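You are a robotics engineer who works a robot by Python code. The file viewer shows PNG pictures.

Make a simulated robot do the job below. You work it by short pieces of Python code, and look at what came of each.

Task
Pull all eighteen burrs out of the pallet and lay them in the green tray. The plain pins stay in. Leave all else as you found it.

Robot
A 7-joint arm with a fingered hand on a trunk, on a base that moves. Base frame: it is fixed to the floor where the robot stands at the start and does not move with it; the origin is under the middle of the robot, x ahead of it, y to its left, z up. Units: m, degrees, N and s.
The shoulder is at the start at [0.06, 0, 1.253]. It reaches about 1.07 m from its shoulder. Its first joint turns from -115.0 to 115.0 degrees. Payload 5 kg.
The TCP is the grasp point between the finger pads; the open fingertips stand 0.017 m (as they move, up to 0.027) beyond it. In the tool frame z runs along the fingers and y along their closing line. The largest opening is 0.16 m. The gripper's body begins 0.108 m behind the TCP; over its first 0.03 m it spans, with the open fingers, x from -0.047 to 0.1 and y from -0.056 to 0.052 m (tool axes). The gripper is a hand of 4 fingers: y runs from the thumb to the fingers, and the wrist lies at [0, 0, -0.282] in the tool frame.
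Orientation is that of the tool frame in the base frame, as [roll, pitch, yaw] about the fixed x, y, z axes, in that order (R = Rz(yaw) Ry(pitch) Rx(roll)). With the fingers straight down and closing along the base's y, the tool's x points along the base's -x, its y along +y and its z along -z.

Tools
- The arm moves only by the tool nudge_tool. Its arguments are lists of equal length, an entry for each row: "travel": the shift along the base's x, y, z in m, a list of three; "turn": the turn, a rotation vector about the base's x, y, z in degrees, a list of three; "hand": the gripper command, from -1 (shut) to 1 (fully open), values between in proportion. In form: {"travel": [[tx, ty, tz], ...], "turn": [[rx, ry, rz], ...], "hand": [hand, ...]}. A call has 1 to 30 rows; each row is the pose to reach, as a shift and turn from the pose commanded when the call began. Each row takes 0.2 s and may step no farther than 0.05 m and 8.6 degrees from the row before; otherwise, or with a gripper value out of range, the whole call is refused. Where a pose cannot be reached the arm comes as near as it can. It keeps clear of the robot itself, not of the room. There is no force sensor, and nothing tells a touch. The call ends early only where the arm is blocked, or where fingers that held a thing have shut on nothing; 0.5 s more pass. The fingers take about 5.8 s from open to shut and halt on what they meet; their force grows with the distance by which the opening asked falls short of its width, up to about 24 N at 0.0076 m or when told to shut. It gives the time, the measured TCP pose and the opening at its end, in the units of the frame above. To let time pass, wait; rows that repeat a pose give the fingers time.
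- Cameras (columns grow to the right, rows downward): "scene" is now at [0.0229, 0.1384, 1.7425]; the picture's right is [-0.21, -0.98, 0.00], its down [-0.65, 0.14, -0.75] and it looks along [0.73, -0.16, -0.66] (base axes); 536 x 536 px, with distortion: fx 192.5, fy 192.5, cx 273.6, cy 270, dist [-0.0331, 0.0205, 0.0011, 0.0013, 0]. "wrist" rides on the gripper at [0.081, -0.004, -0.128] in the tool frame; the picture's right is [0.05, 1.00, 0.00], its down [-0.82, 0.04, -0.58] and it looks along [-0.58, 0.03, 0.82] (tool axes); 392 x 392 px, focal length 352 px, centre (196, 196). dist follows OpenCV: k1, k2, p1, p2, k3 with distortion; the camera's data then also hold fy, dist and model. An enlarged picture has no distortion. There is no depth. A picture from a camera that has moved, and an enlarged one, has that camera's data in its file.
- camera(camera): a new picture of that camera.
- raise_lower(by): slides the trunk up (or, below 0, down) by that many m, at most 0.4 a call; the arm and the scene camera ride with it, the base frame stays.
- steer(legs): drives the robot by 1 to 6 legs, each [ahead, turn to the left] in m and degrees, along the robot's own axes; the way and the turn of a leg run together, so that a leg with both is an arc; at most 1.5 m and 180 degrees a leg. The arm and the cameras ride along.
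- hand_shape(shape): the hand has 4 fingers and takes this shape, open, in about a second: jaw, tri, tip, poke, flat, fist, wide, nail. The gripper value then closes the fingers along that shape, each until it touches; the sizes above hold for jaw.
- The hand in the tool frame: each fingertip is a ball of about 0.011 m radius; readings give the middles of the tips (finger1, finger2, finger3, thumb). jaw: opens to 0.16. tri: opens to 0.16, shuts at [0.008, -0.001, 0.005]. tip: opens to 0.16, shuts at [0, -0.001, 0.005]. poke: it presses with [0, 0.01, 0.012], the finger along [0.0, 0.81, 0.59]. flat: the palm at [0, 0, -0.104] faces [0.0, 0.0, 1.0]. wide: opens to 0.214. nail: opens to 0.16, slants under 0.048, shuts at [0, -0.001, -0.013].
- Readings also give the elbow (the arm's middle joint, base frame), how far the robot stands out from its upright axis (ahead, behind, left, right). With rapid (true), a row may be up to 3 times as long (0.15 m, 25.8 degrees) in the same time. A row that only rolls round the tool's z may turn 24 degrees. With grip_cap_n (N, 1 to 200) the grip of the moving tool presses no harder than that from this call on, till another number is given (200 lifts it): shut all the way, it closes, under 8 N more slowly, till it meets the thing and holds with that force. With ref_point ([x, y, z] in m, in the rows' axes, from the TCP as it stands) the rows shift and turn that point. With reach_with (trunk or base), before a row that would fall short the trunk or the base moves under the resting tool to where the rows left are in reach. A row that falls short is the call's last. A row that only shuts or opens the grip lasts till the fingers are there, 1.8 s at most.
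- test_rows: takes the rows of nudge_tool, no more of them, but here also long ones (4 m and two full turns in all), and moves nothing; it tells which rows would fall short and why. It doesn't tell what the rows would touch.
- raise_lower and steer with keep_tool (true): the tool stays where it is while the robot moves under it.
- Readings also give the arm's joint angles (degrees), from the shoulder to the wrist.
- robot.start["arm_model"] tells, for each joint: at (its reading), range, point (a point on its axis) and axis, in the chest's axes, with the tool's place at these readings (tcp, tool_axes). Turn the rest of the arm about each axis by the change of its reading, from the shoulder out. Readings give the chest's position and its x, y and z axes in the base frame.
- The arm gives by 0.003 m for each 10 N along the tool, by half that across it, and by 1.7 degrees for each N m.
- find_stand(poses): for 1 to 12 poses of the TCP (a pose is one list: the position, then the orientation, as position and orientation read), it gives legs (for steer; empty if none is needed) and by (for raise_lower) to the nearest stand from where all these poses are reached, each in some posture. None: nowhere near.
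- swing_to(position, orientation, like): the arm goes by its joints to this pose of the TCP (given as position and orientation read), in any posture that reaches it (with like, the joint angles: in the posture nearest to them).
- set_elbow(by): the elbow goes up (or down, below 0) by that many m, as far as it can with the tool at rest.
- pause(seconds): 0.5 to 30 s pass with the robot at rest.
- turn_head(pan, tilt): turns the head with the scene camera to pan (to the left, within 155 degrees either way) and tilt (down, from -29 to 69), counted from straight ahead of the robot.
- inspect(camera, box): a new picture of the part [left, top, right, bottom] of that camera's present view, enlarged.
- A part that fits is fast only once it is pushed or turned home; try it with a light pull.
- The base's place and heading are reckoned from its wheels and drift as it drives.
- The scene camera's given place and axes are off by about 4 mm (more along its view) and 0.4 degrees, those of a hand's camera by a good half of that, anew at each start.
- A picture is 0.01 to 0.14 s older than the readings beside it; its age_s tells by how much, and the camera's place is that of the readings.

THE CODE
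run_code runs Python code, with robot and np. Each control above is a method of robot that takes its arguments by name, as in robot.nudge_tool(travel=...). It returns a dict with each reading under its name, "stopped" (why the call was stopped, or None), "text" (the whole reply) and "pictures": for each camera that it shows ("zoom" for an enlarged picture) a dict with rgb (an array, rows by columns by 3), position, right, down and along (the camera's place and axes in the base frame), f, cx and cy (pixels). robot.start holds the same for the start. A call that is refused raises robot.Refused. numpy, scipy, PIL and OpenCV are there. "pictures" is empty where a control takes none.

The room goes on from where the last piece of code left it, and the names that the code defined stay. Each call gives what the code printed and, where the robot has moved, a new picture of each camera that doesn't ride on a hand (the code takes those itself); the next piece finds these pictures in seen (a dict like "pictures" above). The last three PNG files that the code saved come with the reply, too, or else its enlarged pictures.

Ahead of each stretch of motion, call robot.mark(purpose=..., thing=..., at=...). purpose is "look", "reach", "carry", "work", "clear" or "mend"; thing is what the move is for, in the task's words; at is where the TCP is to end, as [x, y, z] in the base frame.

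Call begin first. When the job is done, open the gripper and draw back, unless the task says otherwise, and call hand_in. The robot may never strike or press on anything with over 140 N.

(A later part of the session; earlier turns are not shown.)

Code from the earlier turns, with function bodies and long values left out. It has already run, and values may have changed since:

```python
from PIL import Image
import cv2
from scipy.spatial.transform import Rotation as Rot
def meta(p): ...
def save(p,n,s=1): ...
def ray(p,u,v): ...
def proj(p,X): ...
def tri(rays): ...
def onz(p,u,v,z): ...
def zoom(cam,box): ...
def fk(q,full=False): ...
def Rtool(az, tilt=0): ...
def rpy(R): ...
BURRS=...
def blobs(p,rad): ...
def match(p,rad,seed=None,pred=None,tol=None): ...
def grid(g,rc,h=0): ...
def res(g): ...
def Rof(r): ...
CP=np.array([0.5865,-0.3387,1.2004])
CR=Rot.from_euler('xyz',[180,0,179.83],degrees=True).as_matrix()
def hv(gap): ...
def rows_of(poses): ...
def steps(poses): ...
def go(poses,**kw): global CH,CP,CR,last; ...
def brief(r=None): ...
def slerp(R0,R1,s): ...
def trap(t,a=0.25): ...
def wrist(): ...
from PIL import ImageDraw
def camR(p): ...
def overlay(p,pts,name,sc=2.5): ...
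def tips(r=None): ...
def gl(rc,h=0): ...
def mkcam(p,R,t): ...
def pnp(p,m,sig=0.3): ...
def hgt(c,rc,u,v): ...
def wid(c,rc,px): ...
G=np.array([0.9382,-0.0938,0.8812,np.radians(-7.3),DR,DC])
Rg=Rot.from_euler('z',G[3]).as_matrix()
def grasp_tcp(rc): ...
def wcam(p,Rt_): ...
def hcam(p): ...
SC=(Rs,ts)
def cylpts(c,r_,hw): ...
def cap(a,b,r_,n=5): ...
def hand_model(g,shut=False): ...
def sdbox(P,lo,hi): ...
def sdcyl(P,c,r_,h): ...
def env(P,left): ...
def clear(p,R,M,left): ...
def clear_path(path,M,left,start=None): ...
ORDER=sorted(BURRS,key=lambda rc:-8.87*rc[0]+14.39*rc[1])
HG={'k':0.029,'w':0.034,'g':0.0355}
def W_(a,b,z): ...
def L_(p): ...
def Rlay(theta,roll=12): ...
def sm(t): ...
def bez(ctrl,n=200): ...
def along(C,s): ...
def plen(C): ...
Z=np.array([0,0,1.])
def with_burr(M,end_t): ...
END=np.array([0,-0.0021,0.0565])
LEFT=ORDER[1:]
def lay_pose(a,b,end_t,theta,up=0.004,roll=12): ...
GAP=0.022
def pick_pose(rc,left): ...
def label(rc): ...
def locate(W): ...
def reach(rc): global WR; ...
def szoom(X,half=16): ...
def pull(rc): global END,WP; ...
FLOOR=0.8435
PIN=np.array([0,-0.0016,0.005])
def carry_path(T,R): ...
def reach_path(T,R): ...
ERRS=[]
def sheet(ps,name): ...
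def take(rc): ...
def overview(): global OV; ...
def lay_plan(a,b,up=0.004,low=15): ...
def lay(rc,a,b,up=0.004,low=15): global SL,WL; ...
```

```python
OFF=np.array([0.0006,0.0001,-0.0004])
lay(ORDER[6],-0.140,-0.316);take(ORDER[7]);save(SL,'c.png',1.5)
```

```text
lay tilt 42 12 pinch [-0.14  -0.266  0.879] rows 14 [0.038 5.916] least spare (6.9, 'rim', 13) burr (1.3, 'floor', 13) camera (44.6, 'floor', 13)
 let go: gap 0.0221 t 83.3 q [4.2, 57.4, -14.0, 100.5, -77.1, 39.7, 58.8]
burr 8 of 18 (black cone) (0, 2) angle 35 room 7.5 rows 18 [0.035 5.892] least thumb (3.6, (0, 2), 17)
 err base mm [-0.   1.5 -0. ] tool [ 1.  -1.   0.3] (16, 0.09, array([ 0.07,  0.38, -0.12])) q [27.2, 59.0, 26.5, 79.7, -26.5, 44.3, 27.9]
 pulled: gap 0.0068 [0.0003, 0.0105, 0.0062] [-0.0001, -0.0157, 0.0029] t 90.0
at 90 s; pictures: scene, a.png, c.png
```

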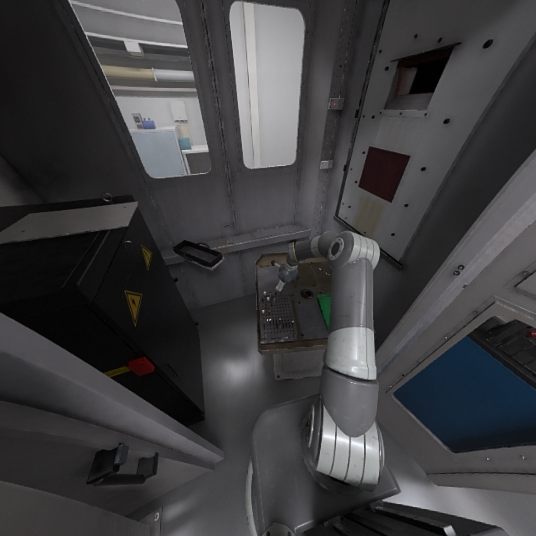

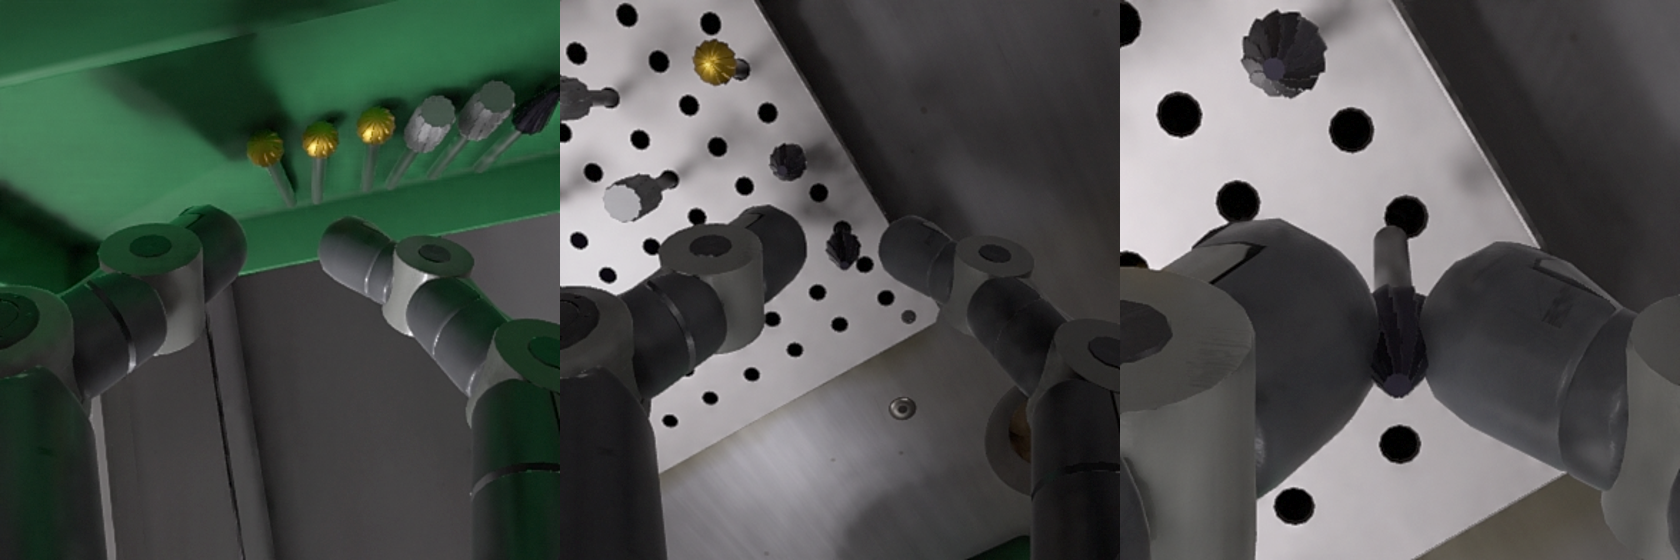

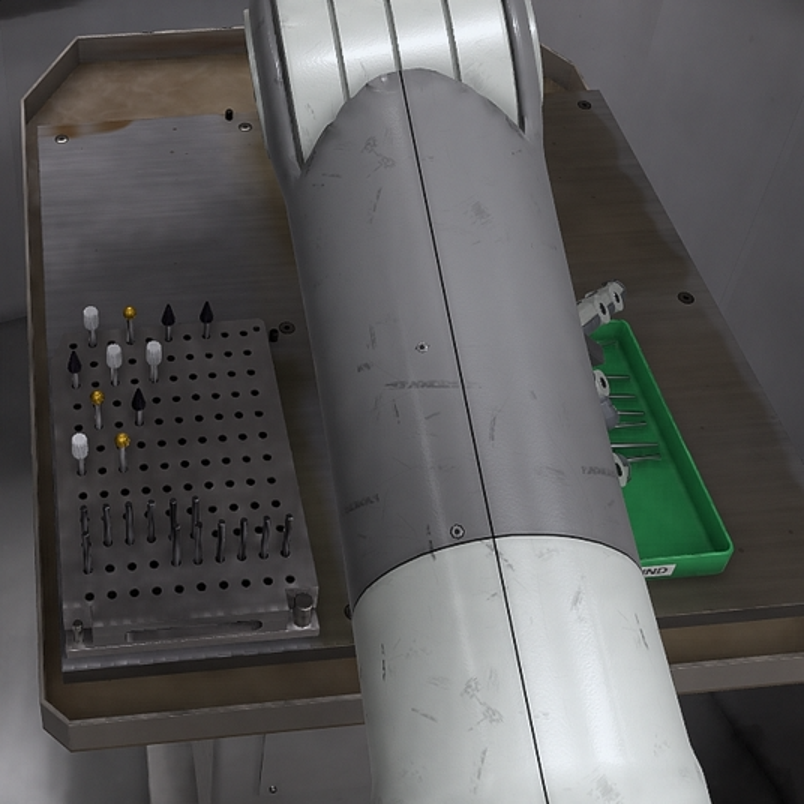

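```python
def aim(rc):
    global OFF
    OFF=np.array([0.0005,{0:-0.0007,2:0,4:0.0004,6:0.0006}[rc[0]],-0.0004])
lay(ORDER[7],-0.156,-0.316);aim(ORDER[8]);take(ORDER[8]);save(SL,'c.png',1.5)
```

```text
lay tilt 42 12 pinch [-0.156 -0.272  0.875] rows 15 [0.037 5.433] least thumb (12.6, 'rim', 14) burr (1.3, 'floor', 14) camera (41.2, 'floor', 14)
 let go: gap 0.0221 t 95.0 q [3.3, 57.2, -15.7, 103.2, -78.5, 37.0, 62.5]
burr 9 of 18 (gold ball) (6, 7) angle 38 room 6.4 rows 20 [0.035 5.205] least thumb (3.5, (6, 7), 19)
 err base mm [-0.4  0.6 -1. ] tool [-0.1 -0.7  1. ] (44, 0.11, array([0.17, 0.25, 0.08])) q [22.5, 45.2, 25.1, 108.1, -22.8, 24.1, 48.4]
 pulled: gap 0.0088 [0.0002, 0.0115, 0.0041] [0.0002, -0.0169, 0.004] t 101.8
at 102 s; pictures: scene, a.png, c.png
```

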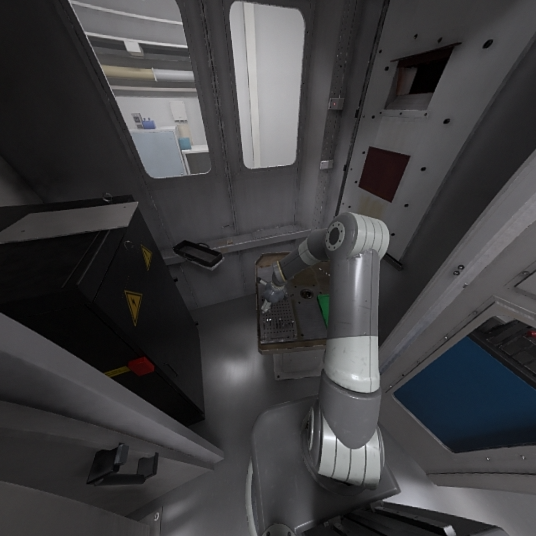

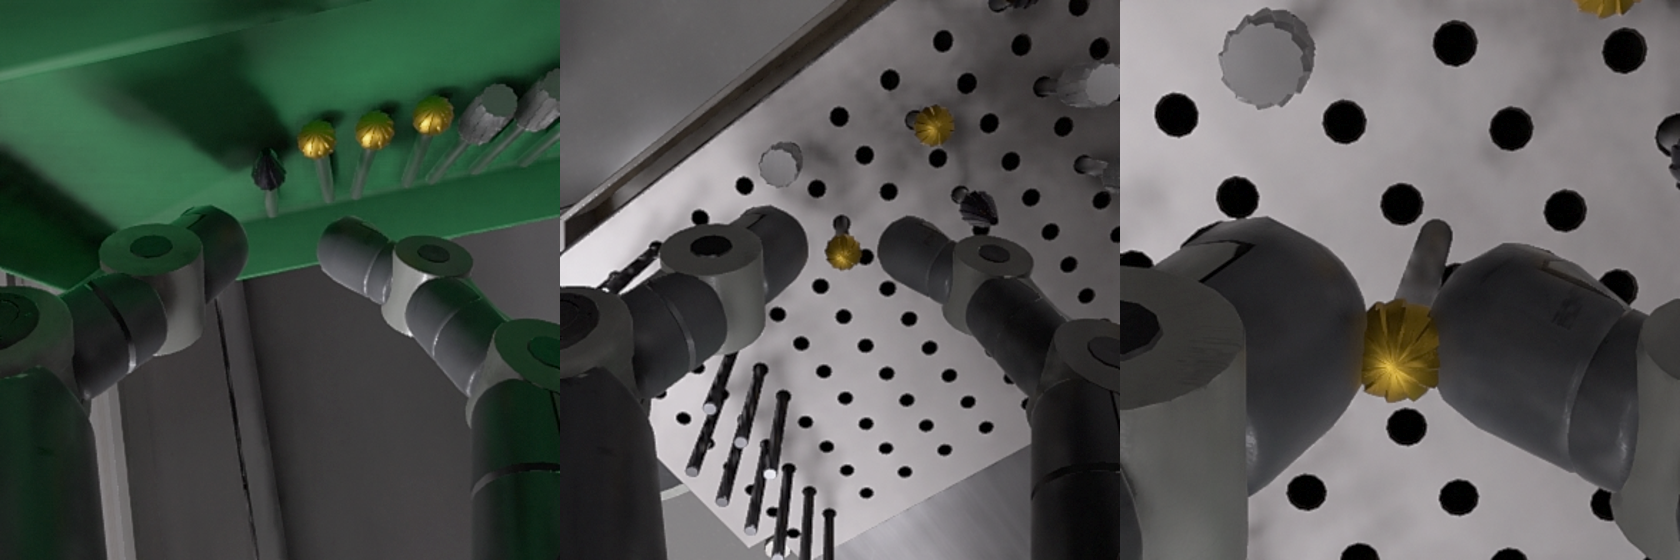

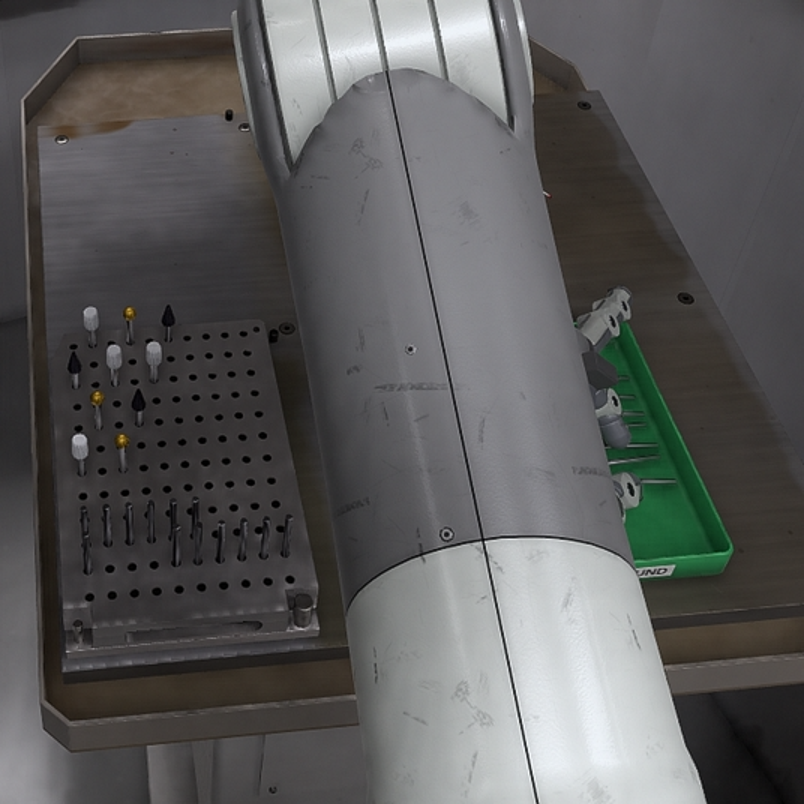

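```python
def aim(rc):
    global OFF
    OFF=np.array([0.0006,{0:-0.0008,2:-0.0002,4:0.0001,6:0.0002}[rc[0]],0.0])
lay(ORDER[8],-0.174,-0.316);aim(ORDER[9]);take(ORDER[9]);save(SL,'c.png',1.5)
```

```text
lay tilt 42 12 pinch [-0.174 -0.266  0.879] rows 16 [0.038 5.176] least thumb (7.2, 'rim', 15) burr (1.3, 'floor', 15) camera (44.6, 'floor', 15)
 let go: gap 0.022 t 106.9 q [1.3, 55.8, -17.3, 107.3, -80.0, 35.1, 66.3]
burr 10 of 18 (black cone) (4, 6) angle 48 room 3.9 rows 19 [0.037 5.936] least thumb (2.4, (4, 8), 17)
 err base mm [-0.9 -0.2  0.1] tool [-0.8 -0.4 -0.3] (48, 0.09, array([-0.04,  0.21, -0.24])) q [20.2, 47.7, 21.8, 101.9, -23.3, 25.4, 57.3]
 pulled: gap 0.0068 [0.0002, 0.0124, 0.0056] [0.0004, -0.0151, 0.0046] t 113.5
at 114 s; pictures: scene, a.png, c.png
```

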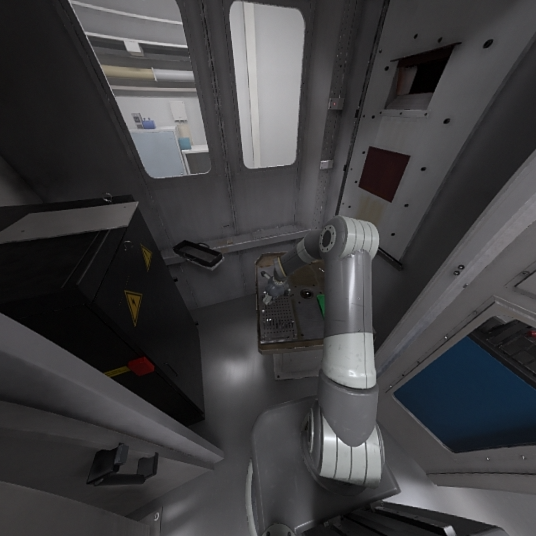

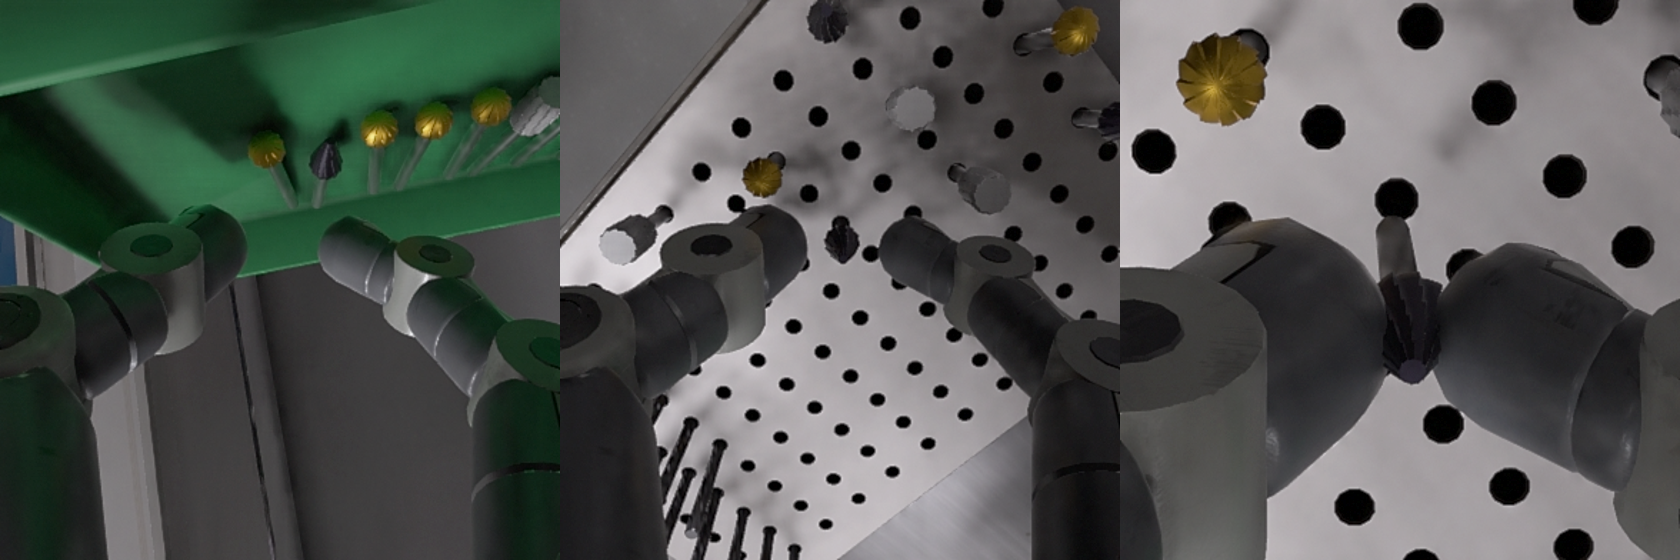

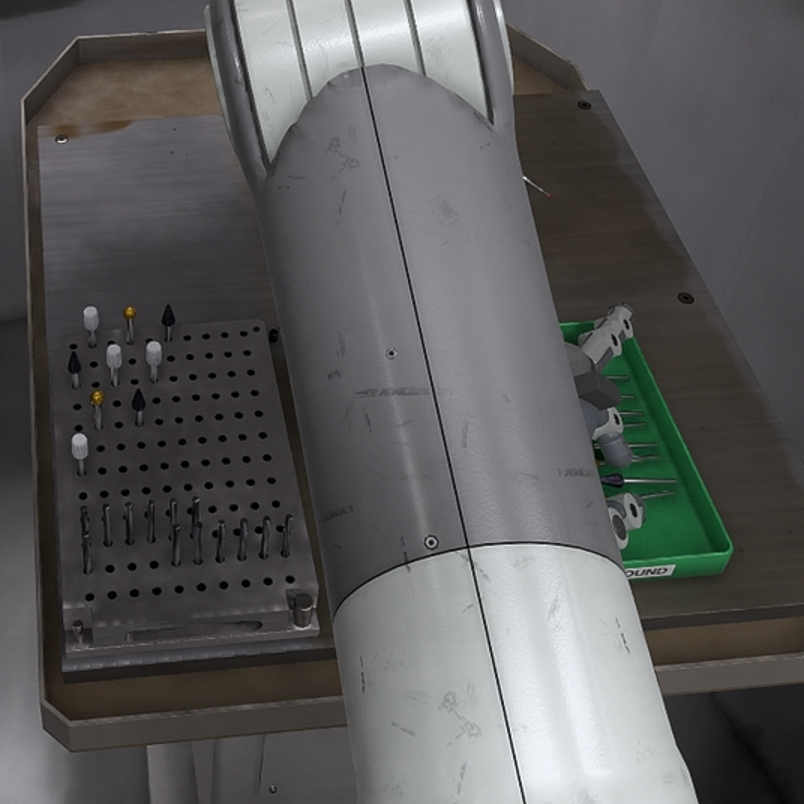

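```python
def lay_plan(a,b,up=0.004,low=15):
    M=hand_model(GAP)
    for th in (48,45,42,39,36,33,30,27,24):
        for roll in (12,15,9,18,6):
            T,R=lay_pose(a,b,END,th,up,roll);c2=clear(T,R,M,LEFT)
            zmin=min(((T+S[:,:3]@R.T)[:,2]-S[:,3]).min() for S in M.values())
            if min(v[0] for v in c2.values())>=4.0 and c2['camera'][0]>12 and (zmin-FLOOR)*1e3>=low: return th,roll,T,R
    raise Exception(c2)
END0=END.copy();u_=(END0-PIN)/np.linalg.norm(END0-PIN)
SLOTS=[(-0.191,-0.316)]+[(a,-0.26) for a in (-0.044,-0.061,-0.079,-0.096,-0.113,-0.131,-0.148,-0.165)]
for rc,(a,b) in zip(ORDER[9:],SLOTS):
    END=PIN+u_*(HG[BURRS[rc]]+0.0235)
    try:
        th,roll,T,R=lay_plan(a,b);print(rc,BURRS[rc],a,b,th,roll,L_(T+R@PIN).round(3),clear(T,R,hand_model(GAP),LEFT))
    except Exception as e: print(rc,a,b,'no',e)
END=END0
```

```text
(4, 6) k -0.191 -0.316 36 9 [-0.191 -0.275  0.88 ] {'finger': (28.0, 'floor'), 'thumb': (4.7, 'rim'), 'spare': (30.4, 'floor'), 'camera': (62.5, 'rim'), 'body': (64.0, 'rim')}
(2, 5) w -0.044 -0.26 36 12 [-0.044 -0.215  0.883] {'finger': (5.8, 'rim'), 'thumb': (5.7, 'rim'), 'spare': (39.0, 'floor'), 'camera': (50.3, 'pallet'), 'body': (88.1, 'floor')}
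(0, 4) k -0.061 -0.26 42 6 [-0.061 -0.216  0.876] {'finger': (8.3, 'rim'), 'thumb': (5.4, 'rim'), 'spare': (17.3, 'floor'), 'camera': (37.0, 'pallet'), 'body': (76.3, 'floor')}
(6, 9) w -0.079 -0.26 42 6 [-0.079 -0.212  0.879] {'finger': (14.8, 'rim'), 'thumb': (4.5, 'rim'), 'spare': (20.0, 'floor'), 'camera': (36.6, 'pallet'), 'body': (79.0, 'floor')}
(4, 8) g -0.096 -0.26 42 6 [-0.096 -0.21   0.879] {'finger': (14.5, 'rim'), 'thumb': (4.5, 'rim'), 'spare': (11.0, 'rim'), 'camera': (36.6, 'pallet'), 'body': (79.8, 'floor')}
(2, 7) w -0.113 -0.26 39 9 [-0.113 -0.213  0.881] {'finger': (20.3, 'rim'), 'thumb': (5.2, 'rim'), 'spare': (5.8, 'rim'), 'camera': (44.6, 'pallet'), 'body': (83.8, 'floor')}
(0, 6) g -0.131 -0.26 36 12 [-0.131 -0.214  0.884] {'finger': (24.1, 'rim'), 'thumb': (6.2, 'rim'), 'spare': (11.9, 'rim'), 'camera': (49.8, 'pallet'), 'body': (82.4, 'pins')}
(2, 9) k -0.148 -0.26 39 9 [-0.148 -0.217  0.878] {'finger': (20.9, 'rim'), 'thumb': (5.7, 'rim'), 'spare': (6.0, 'rim'), 'camera': (45.7, 'pallet'), 'body': (74.1, 'pins')}
(0, 8) w -0.165 -0.26 39 9 [-0.165 -0.213  0.881] {'finger': (20.3, 'rim'), 'thumb': (5.2, 'rim'), 'spare': (5.2, 'rim'), 'camera': (38.4, 'pins'), 'body': (72.4, 'pins')}
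at 114 s; pictures: none, as the robot has not moved
```

```python
def topview(c,z=0.849,name=None,k=4):
    A=np.linspace(0,-0.245,int(245*k));B=np.linspace(-0.175,-0.335,int(160*k))
    X=G[:3]+A[:,None,None]*Rg[:,0]+B[None,:,None]*Rg[:,1];X[...,2]=z
    uv=(proj(c,X)-0.5).astype(np.float32);im=Image.fromarray(cv2.remap(c['rgb'],uv[...,0],uv[...,1],cv2.INTER_CUBIC)).point(lambda v:int(255*(v/255)**0.75));d=ImageDraw.Draw(im)
    for a in range(0,245,20): d.line([0,a*k,14,a*k],fill='red');d.text((16,a*k-5),str(-a),fill='yellow')
    for b in range(180,335,20): d.line([(b-175)*k,0,(b-175)*k,14],fill='red');d.text(((b-175)*k-10,16),str(-b),fill='yellow')
    d.line([(255-175)*k,0,(255-175)*k,245*k],fill='red')
    if name: im.save(name)
    return im
lay(ORDER[9],-0.191,-0.316);cl=hcam(WL);aim(ORDER[10]);take(ORDER[10])
ims=[topview(cl),topview(wcam(OV,SC)),topview(wcam(SL,SC))]
S=Image.new('RGB',(640*3,980));[S.paste(im,(640*i,0)) for i,im in enumerate(ims)];S.save('c.png')
```

```text
lay tilt 36 9 pinch [-0.191 -0.275  0.88 ] rows 16 [0.038 5.203] least thumb (10.0, 'rim', 15) burr (1.4, 'floor', 15) camera (62.5, 'rim', 15)
 let go: gap 0.0221 t 118.6 q [7.4, 52.2, -14.8, 109.4, -76.6, 30.3, 58.9]
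burr 11 of 18 (white cylinder) (2, 5) angle 41 room 5.6 rows 20 [0.035 4.935] least thumb (2.9, (2, 5), 18)
 err base mm [-0.1  0.1  0.8] tool [ 0.2 -0.2 -0.8] (47, 0.09, array([ 0.01,  0.12, -0.26])) q [23.3, 52.3, 24.7, 91.9, -24.7, 34.4, 43.4]
 pulled: gap 0.0102 [0.0005, 0.0128, 0.0047] [0.0001, -0.0168, 0.0024] t 125.6
at 126 s; pictures: scene, a.png, c.png
```

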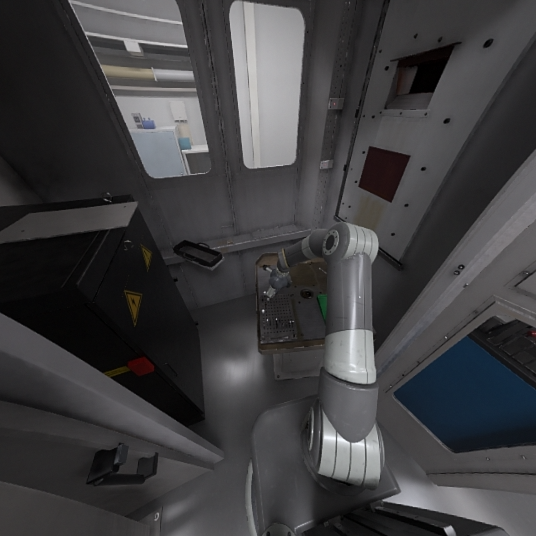

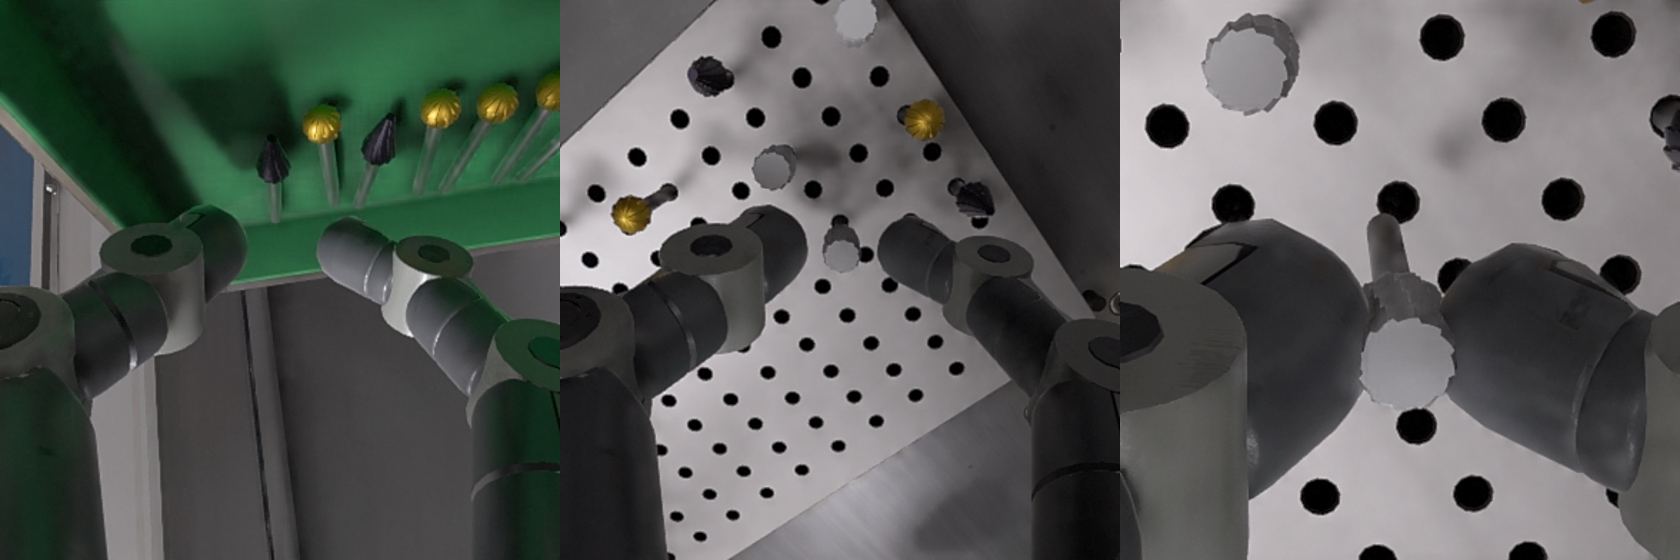

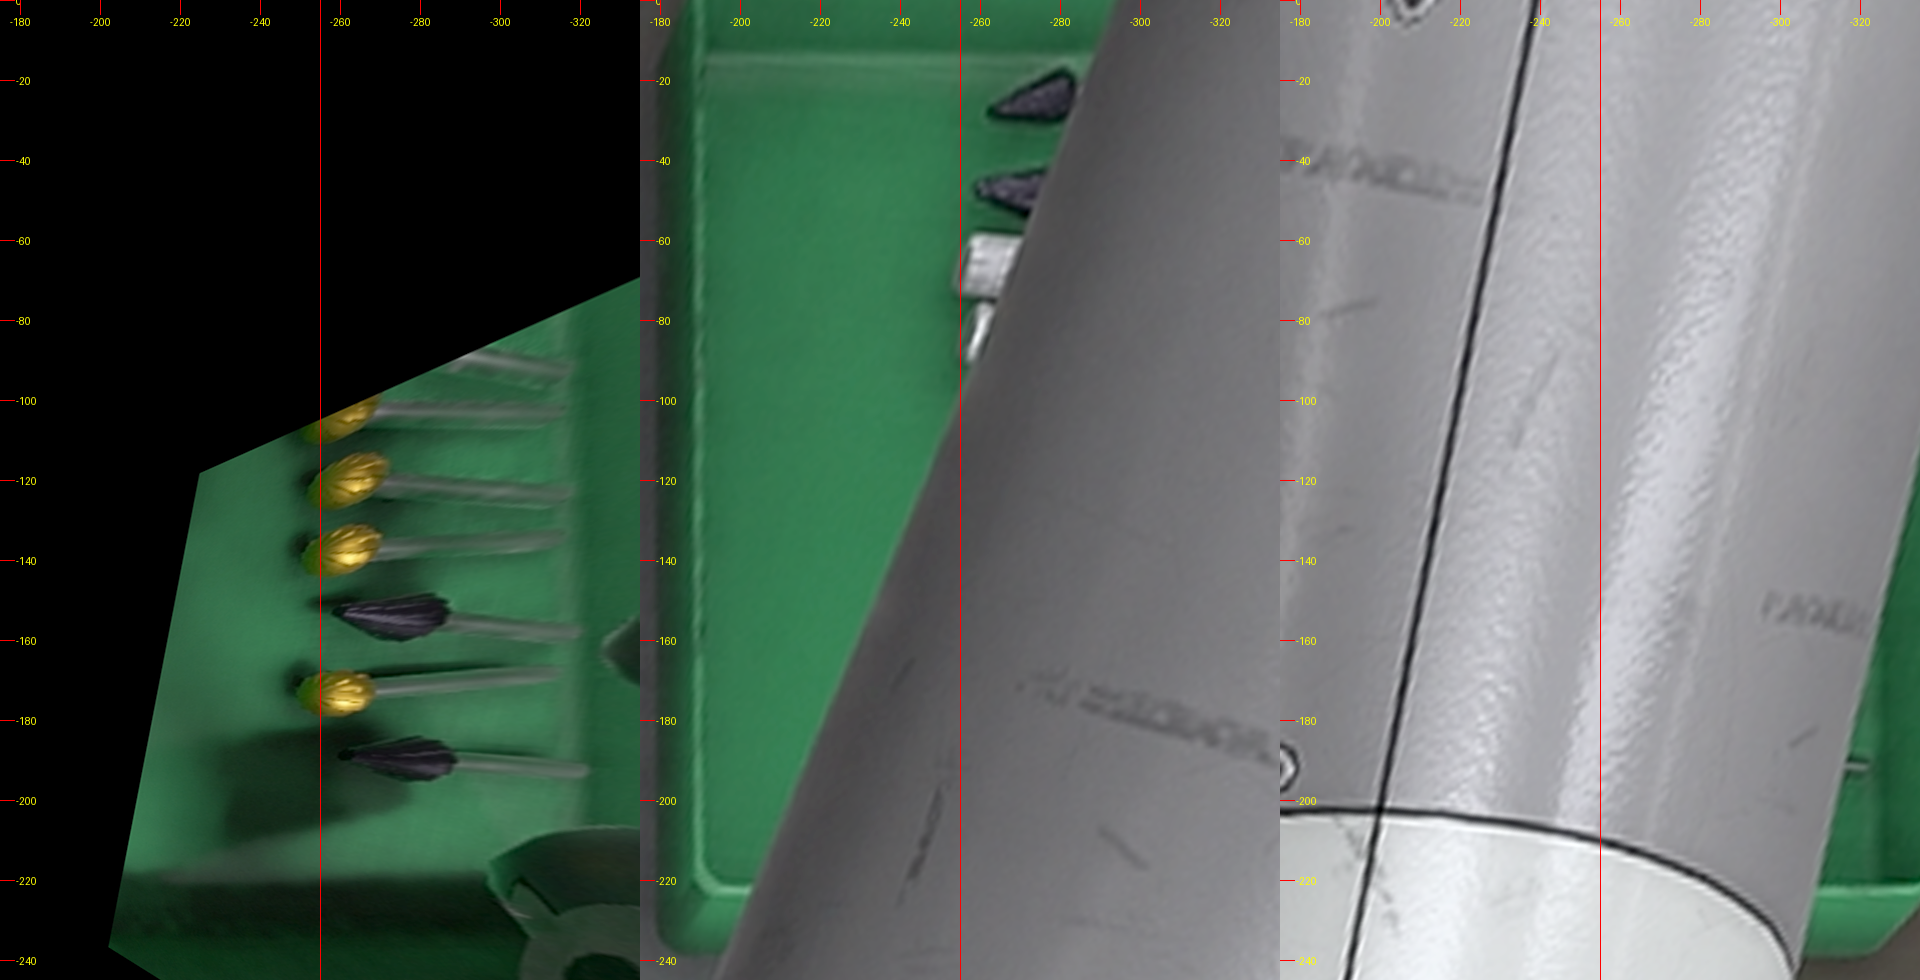

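```python
SLANT=0
def lay_pose(a,b,end_t,theta,up=0.004,roll=12):
    R=Rlay(theta,roll);d=Rg.T@R@(end_t-PIN);R=Rot.from_euler('z',-np.arctan2(d[0],-d[1])+np.radians(SLANT)).as_matrix()@R
    return W_(a,b,FLOOR+up)-R@end_t,R
END0=END.copy();u_=(END0-PIN)/np.linalg.norm(END0-PIN)
for SLANT,a0 in ((-28,-0.072),(28,-0.03)):
  for i,rc in enumerate(ORDER[10:]):
    a=a0-0.019*i;b=-0.248
    END=PIN+u_*(HG[BURRS[rc]]+0.0235)
    try:
        th,roll,T,R=lay_plan(a,b);print(SLANT,BURRS[rc],round(a,3),th,roll,L_(T+R@PIN).round(3),clear(T,R,hand_model(GAP),LEFT))
    except Exception as e: print(rc,a,b,'no',e)
END=END0;SLANT=0
```

```text
-28 w -0.072 33 6 [-0.052 -0.21   0.886] {'finger': (13.3, 'rim'), 'thumb': (4.2, 'rim'), 'spare': (31.7, 'floor'), 'camera': (65.0, 'pallet'), 'body': (96.3, 'pallet')}
-28 k -0.091 33 6 [-0.073 -0.213  0.882] {'finger': (21.4, 'rim'), 'thumb': (4.2, 'rim'), 'spare': (28.4, 'floor'), 'camera': (65.6, 'pallet'), 'body': (91.6, 'rim')}
-28 w -0.11 33 6 [-0.09  -0.21   0.886] {'finger': (28.5, 'rim'), 'thumb': (4.2, 'rim'), 'spare': (21.9, 'rim'), 'camera': (65.0, 'pallet'), 'body': (93.6, 'rim')}
-28 g -0.129 33 6 [-0.108 -0.209  0.887] {'finger': (28.0, 'rim'), 'thumb': (4.2, 'rim'), 'spare': (8.4, 'rim'), 'camera': (64.9, 'pallet'), 'body': (93.0, 'rim')}
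-28 w -0.148 30 9 [-0.129 -0.212  0.888] {'finger': (32.0, 'rim'), 'thumb': (5.1, 'rim'), 'spare': (13.8, 'rim'), 'camera': (74.0, 'pallet'), 'body': (98.9, 'rim')}
-28 g -0.167 33 6 [-0.146 -0.209  0.887] {'finger': (28.0, 'rim'), 'thumb': (4.2, 'rim'), 'spare': (14.7, 'rim'), 'camera': (64.9, 'pallet'), 'body': (93.0, 'rim')}
-28 k -0.186 33 6 [-0.168 -0.213  0.882] {'finger': (29.1, 'floor'), 'thumb': (4.2, 'rim'), 'spare': (23.7, 'rim'), 'camera': (65.6, 'pallet'), 'body': (87.5, 'rim')}
-28 w -0.205 33 6 [-0.185 -0.21   0.886] {'finger': (28.5, 'rim'), 'thumb': (4.2, 'rim'), 'spare': (31.7, 'floor'), 'camera': (65.0, 'pallet'), 'body': (91.7, 'rim')}
28 w -0.03 42 12 [-0.053 -0.205  0.878] {'finger': (4.6, 'rim'), 'thumb': (8.1, 'rim'), 'spare': (31.2, 'floor'), 'camera': (40.9, 'pallet'), 'body': (72.0, 'floor')}
28 k -0.049 42 12 [-0.07  -0.209  0.875] {'finger': (5.5, 'rim'), 'thumb': (9.4, 'rim'), 'spare': (28.6, 'floor'), 'camera': (41.2, 'floor'), 'body': (69.4, 'floor')}
28 w -0.068 42 12 [-0.091 -0.205  0.878] {'finger': (4.6, 'rim'), 'thumb': (8.1, 'rim'), 'spare': (31.2, 'floor'), 'camera': (40.9, 'pallet'), 'body': (72.0, 'floor')}
28 g -0.087 42 12 [-0.11  -0.204  0.879] {'finger': (4.3, 'rim'), 'thumb': (8.0, 'rim'), 'spare': (32.0, 'floor'), 'camera': (34.6, 'pins'), 'body': (72.8, 'floor')}
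28 w -0.106 42 12 [-0.129 -0.205  0.878] {'finger': (4.6, 'rim'), 'thumb': (8.1, 'rim'), 'spare': (31.2, 'floor'), 'camera': (30.2, 'pins'), 'body': (72.0, 'floor')}
28 g -0.125 42 12 [-0.148 -0.204  0.879] {'finger': (4.3, 'rim'), 'thumb': (8.0, 'rim'), 'spare': (32.0, 'floor'), 'camera': (23.8, 'pins'), 'body': (72.4, 'pins')}
28 k -0.144 42 9 [-0.165 -0.209  0.876] {'finger': (4.3, 'rim'), 'thumb': (5.5, 'rim'), 'spare': (22.9, 'floor'), 'camera': (32.0, 'pins'), 'body': (72.9, 'floor')}
28 w -0.163 39 9 [-0.185 -0.207  0.881] {'finger': (6.5, 'rim'), 'thumb': (4.3, 'rim'), 'spare': (29.6, 'floor'), 'camera': (48.6, 'pallet'), 'body': (81.3, 'pins')}
at 126 s; pictures: none, as the robot has not moved
```

```python
SLANT=26
def step(i,a,b=-0.249):
    global cl
    lay(ORDER[i],a,b);cl=hcam(WL)
    if i+1<18:
        aim(ORDER[i+1]);take(ORDER[i+1])
    ov=zoom('scene',[308,284,366,342])
    ims=[topview(cl,k=3),topview(wcam(ov,SC),k=3),Image.fromarray(SL['rgb']).resize((735,735),Image.BICUBIC)]
    S=Image.new('RGB',(480*2+735,735));[S.paste(im,(480*j,0)) for j,im in enumerate(ims)];S.save('c.png')
step(10,-0.031)
```

```text
lay tilt 42 12 pinch [-0.052 -0.205  0.878] rows 13 [0.036 7.867] least finger (6.1, 'rim', 12) burr (1.3, 'floor', 12) camera (40.0, 'pallet', 12)
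 let go: gap 0.0229 t 130.0 q [-6.6, 59.9, -23.1, 100.4, -92.4, 21.3, 69.7]
burr 12 of 18 (black cone) (0, 4) angle 35 room 7.5 rows 17 [0.033 7.616] least thumb (3.1, (0, 4), 16)
 err base mm [-0.2 -0.4 -0.7] tool [-0.6  0.1  0.6] (32, 0.08, array([ 0.22,  0.37, -0.28])) q [23.8, 58.5, 25.1, 79.9, -24.9, 43.1, 30.2]
 pulled: gap 0.007 [-0.0002, 0.0115, 0.0057] [0.0002, -0.0156, 0.0029] t 136.5
at 137 s; pictures: scene, a.png, c.png
```

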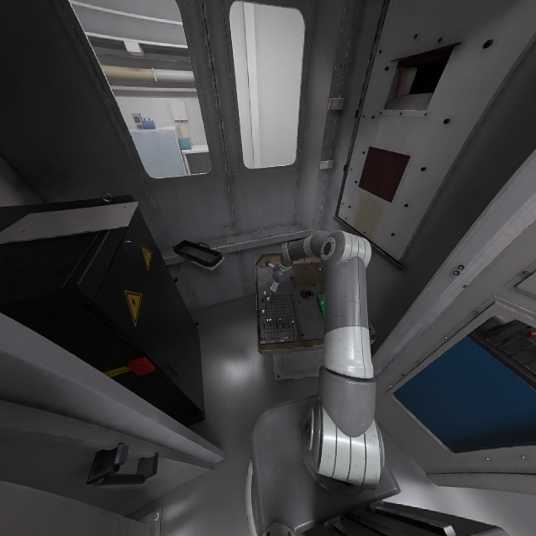

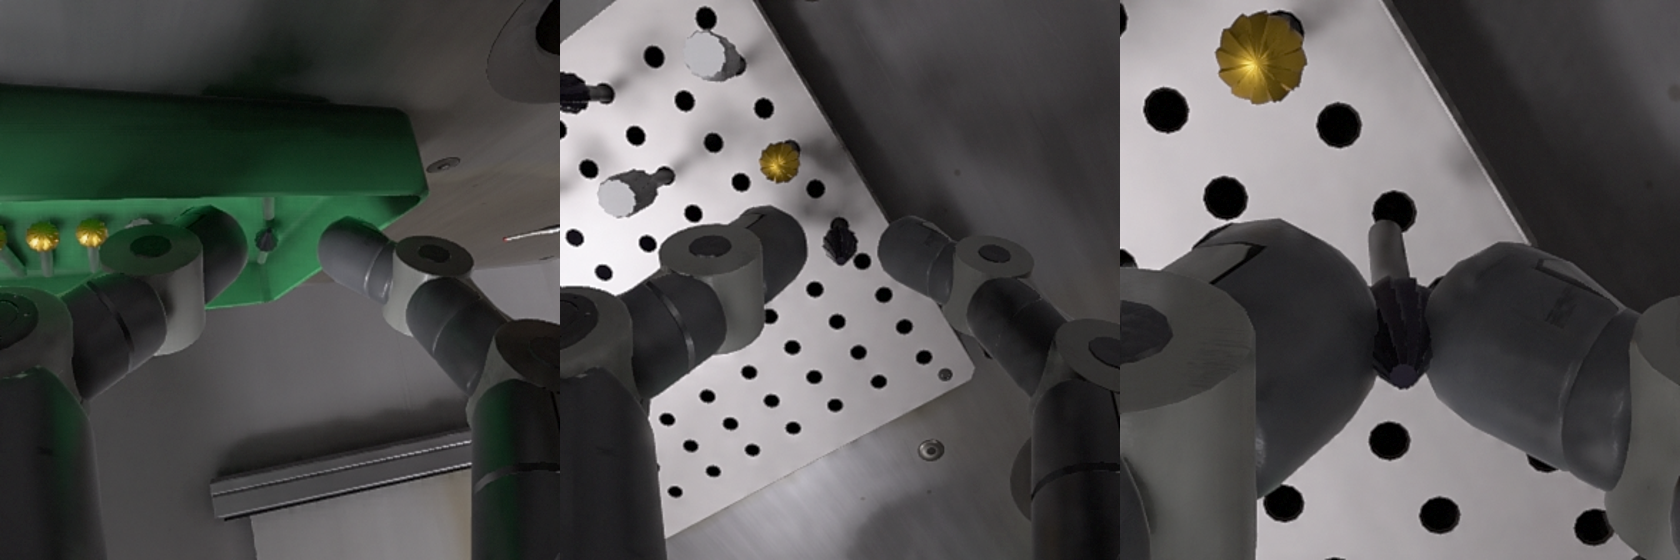

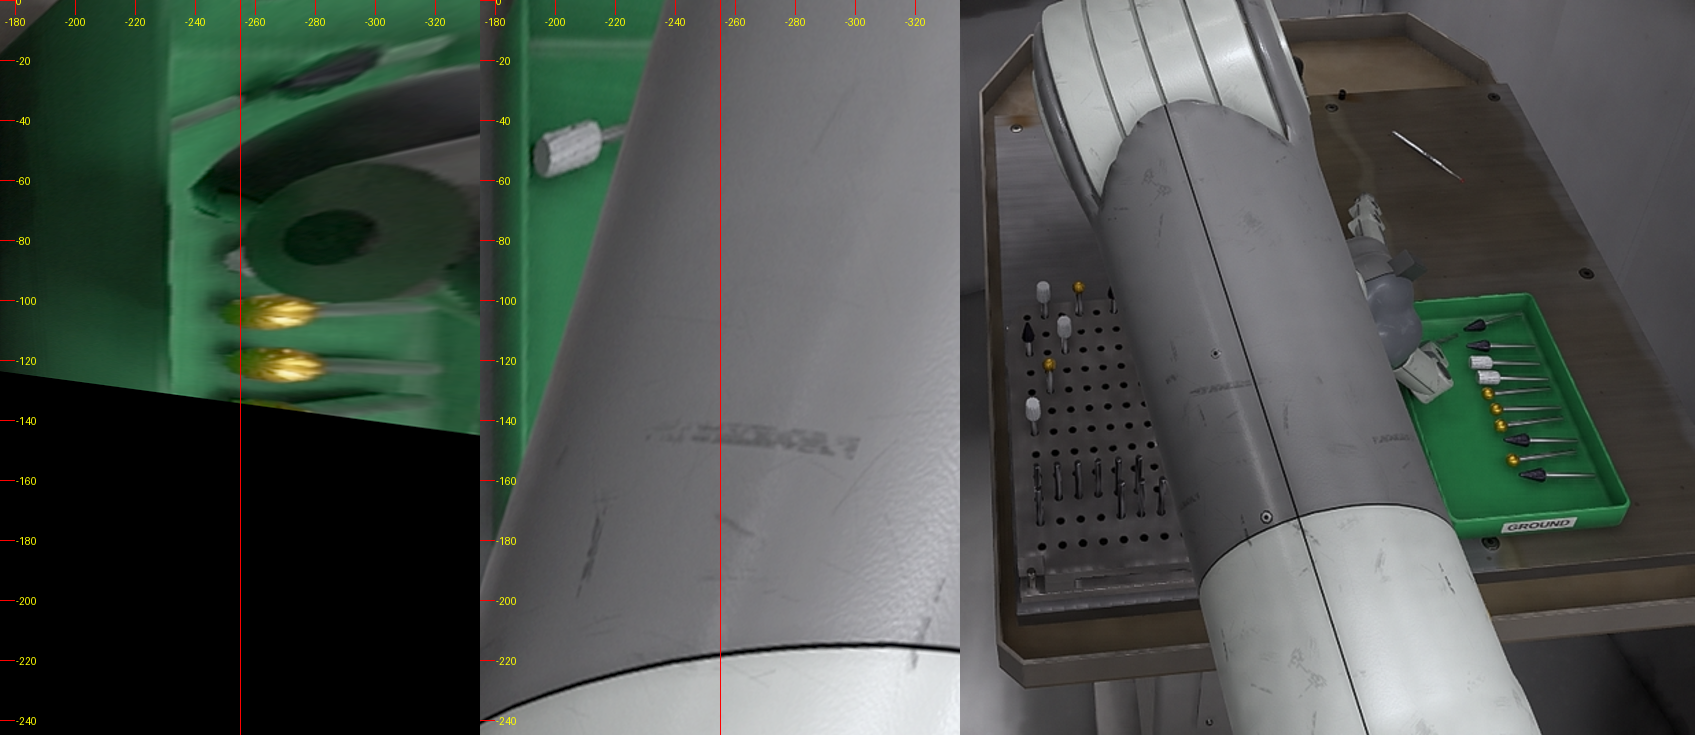

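```python
SLANT=15
step(11,-0.053,-0.252)
```

```text
lay tilt 42 9 pinch [-0.064 -0.209  0.876] rows 12 [0.039 7.628] least thumb (6.3, 'rim', 11) burr (1.3, 'floor', 11) camera (37.3, 'pallet', 11)
 let go: gap 0.0214 t 140.8 q [-0.6, 59.7, -14.2, 95.1, -78.1, 35.4, 49.5]
burr 13 of 18 (white cylinder) (6, 9) angle 45 room 7.5 rows 19 [0.035 6.663] least thumb (3.2, (6, 9), 17)
 err base mm [-1.5 -1.3 -0.6] tool [-2.1  0.1  0.1] (18, 0.08, array([-0.02,  0.34, -0.21])) q [14.0, 43.6, 19.5, 108.6, -18.6, 21.1, 58.2]
Traceback (most recent call last):
  File "code37", line 2, in <module>
    step(11,-0.053,-0.252)
    ~~~~^^^^^^^^^^^^^^^^^^
  File "code36", line 6, in step
    aim(ORDER[i+1]);take(ORDER[i+1])
                    ~~~~^^^^^^^^^^^^
  File "code26", line 10, in take
    save(WR,'a.png',2);raise Exception('off centre')
                       ^^^^^^^^^^^^^^^^^^^^^^^^^^^^^
Exception: off centre
at 145 s; pictures: scene, a.png
```

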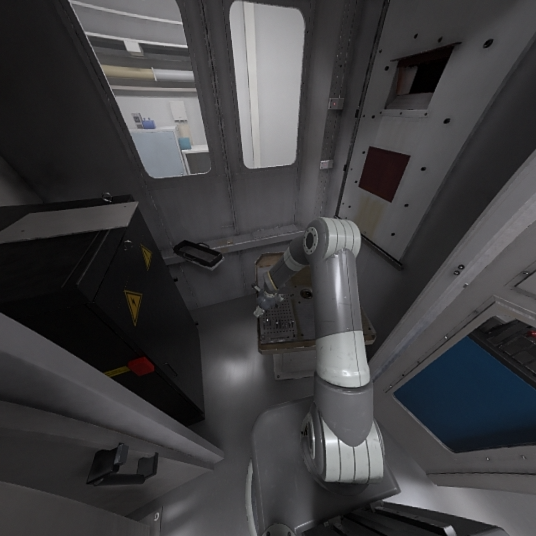

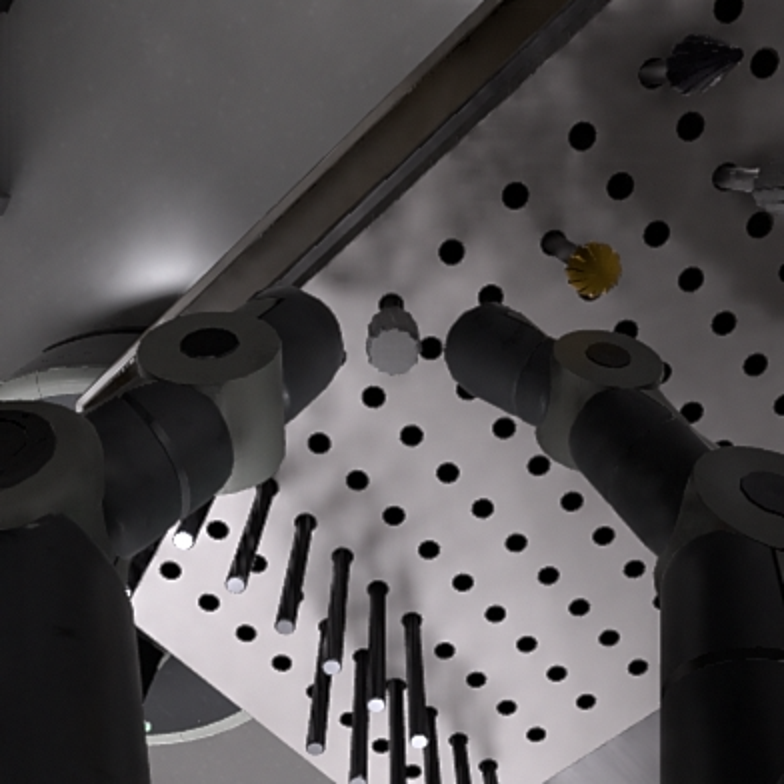

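```python
def pull(rc,corr=None):
    global END,WP
    P0=CP.copy() if corr is None else CP+corr
    robot.mark(purpose='work',thing=label(rc)+': pull it out of the pallet',at=(P0+0.04*Z).round(4).tolist())
    pre=[] if corr is None else [(P0,CR,hv(0.018))]
    r=go(pre+[(P0+dz*Z,CR,-1) for dz in (0,0.004,0.011,0.02,0.03,0.04)],grip_cap_n=12)
    END=PIN+CR.T@(-Z*(HG[BURRS[rc]]+0.0235))
    WP=zoom('wrist',[126,90,266,230])
    print(' pulled: gap',r['finger_gap'],r['fingertips'][1],r['fingertips'][3],'t',r['t'])
    assert not r['stopped'] and r['finger_gap']>0.003
    LEFT.remove(rc)
def take(rc):
    err=reach(rc);ERRS.append(err)
    if not(err is not None and np.linalg.norm(err[:2])<0.003 and abs(err[2])<0.003):
        save(WR,'a.png',2);raise Exception('off centre')
    pull(rc,-err if np.linalg.norm(err)>0.0016 else None);sheet([WL,WR,WP],'a.png')
rc=ORDER[12];WR=wrist();L=locate(WR);err=Rg@(L[0]-gl(rc,HG[BURRS[rc]]));print(err*1e3)
pull(rc,-err if np.linalg.norm(err)>0.0016 else None);sheet([WL,WR,WP],'a.png');save(SL,'c.png',1.5)
```

```text
[-1.50583129 -1.27764678 -0.61220897]
 pulled: gap 0.007 [0.0001, 0.0131, 0.0062] [-0.0002, -0.0158, 0.0042] t 147.7
at 148 s; pictures: scene, a.png, c.png
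```

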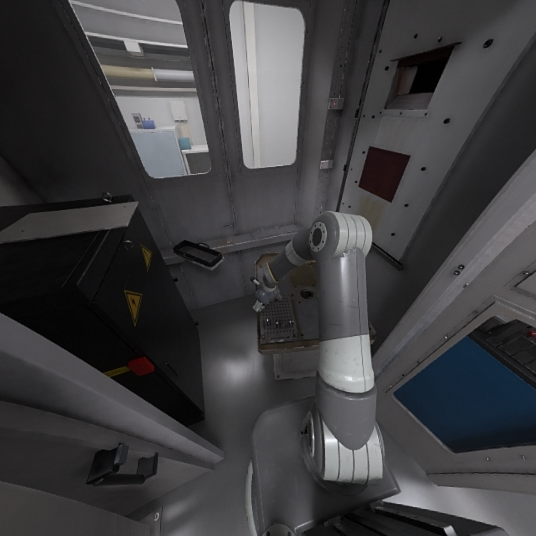

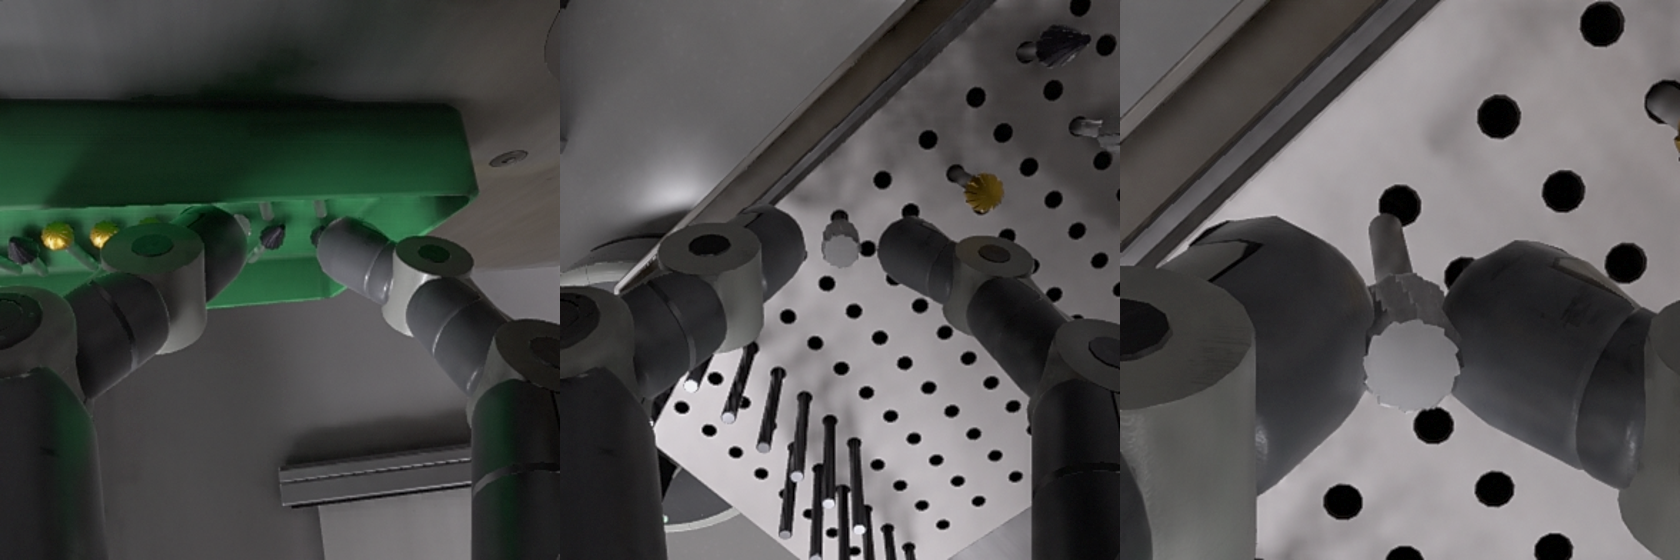

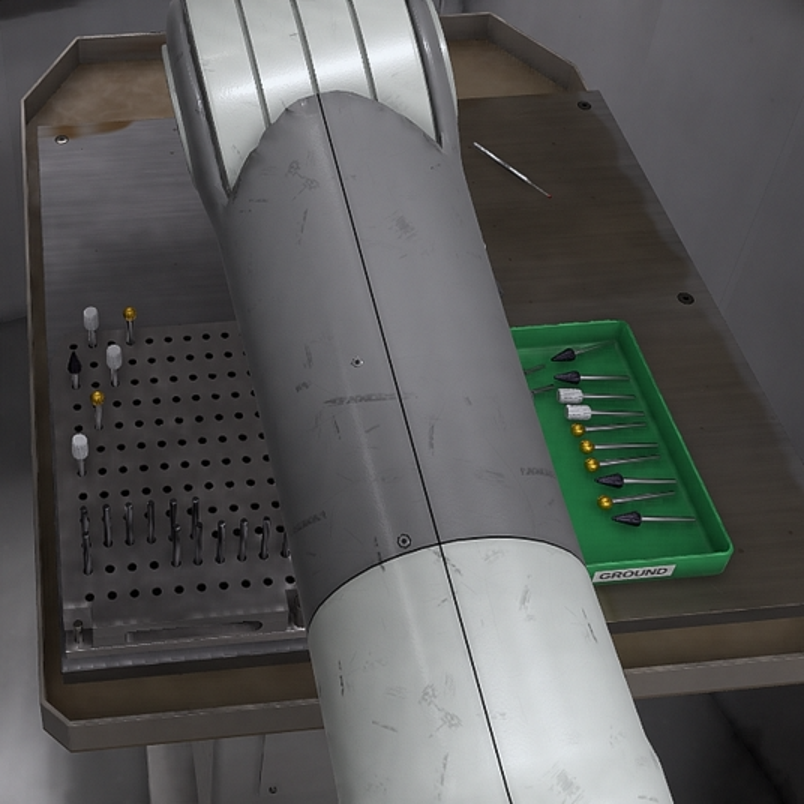

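```python
def aim(rc):
    global OFF
    OFF=np.array([0.0009,{0:-0.0005,2:0.0,4:0.0004,6:0.0006}[rc[0]],0.0001])
step(12,-0.075,-0.2505)
```

```text
lay tilt 42 9 pinch [-0.088 -0.204  0.878] rows 15 [0.037 6.606] least thumb (4.1, 'rim', 14) burr (1.3, 'floor', 14) camera (35.3, 'pallet', 14)
 let go: gap 0.02 t 152.7 q [-3.7, 57.9, -16.9, 100.3, -79.5, 32.4, 55.2]
burr 14 of 18 (gold ball) (4, 8) angle 48 room 7.5 rows 18 [0.036 7.342] least thumb (3.2, (4, 8), 17)
 err base mm [-0.4 -0.   0.6] tool [-0.2 -0.2 -0.7] (51, 0.1, array([ 0.32,  0.14, -0.08])) q [15.6, 46.8, 20.1, 101.3, -20.2, 25.6, 57.7]
 pulled: gap 0.008 [0.0, 0.0123, 0.0065] [-0.0005, -0.0169, 0.0033] t 159.1
at 159 s; pictures: scene, a.png, c.png
```

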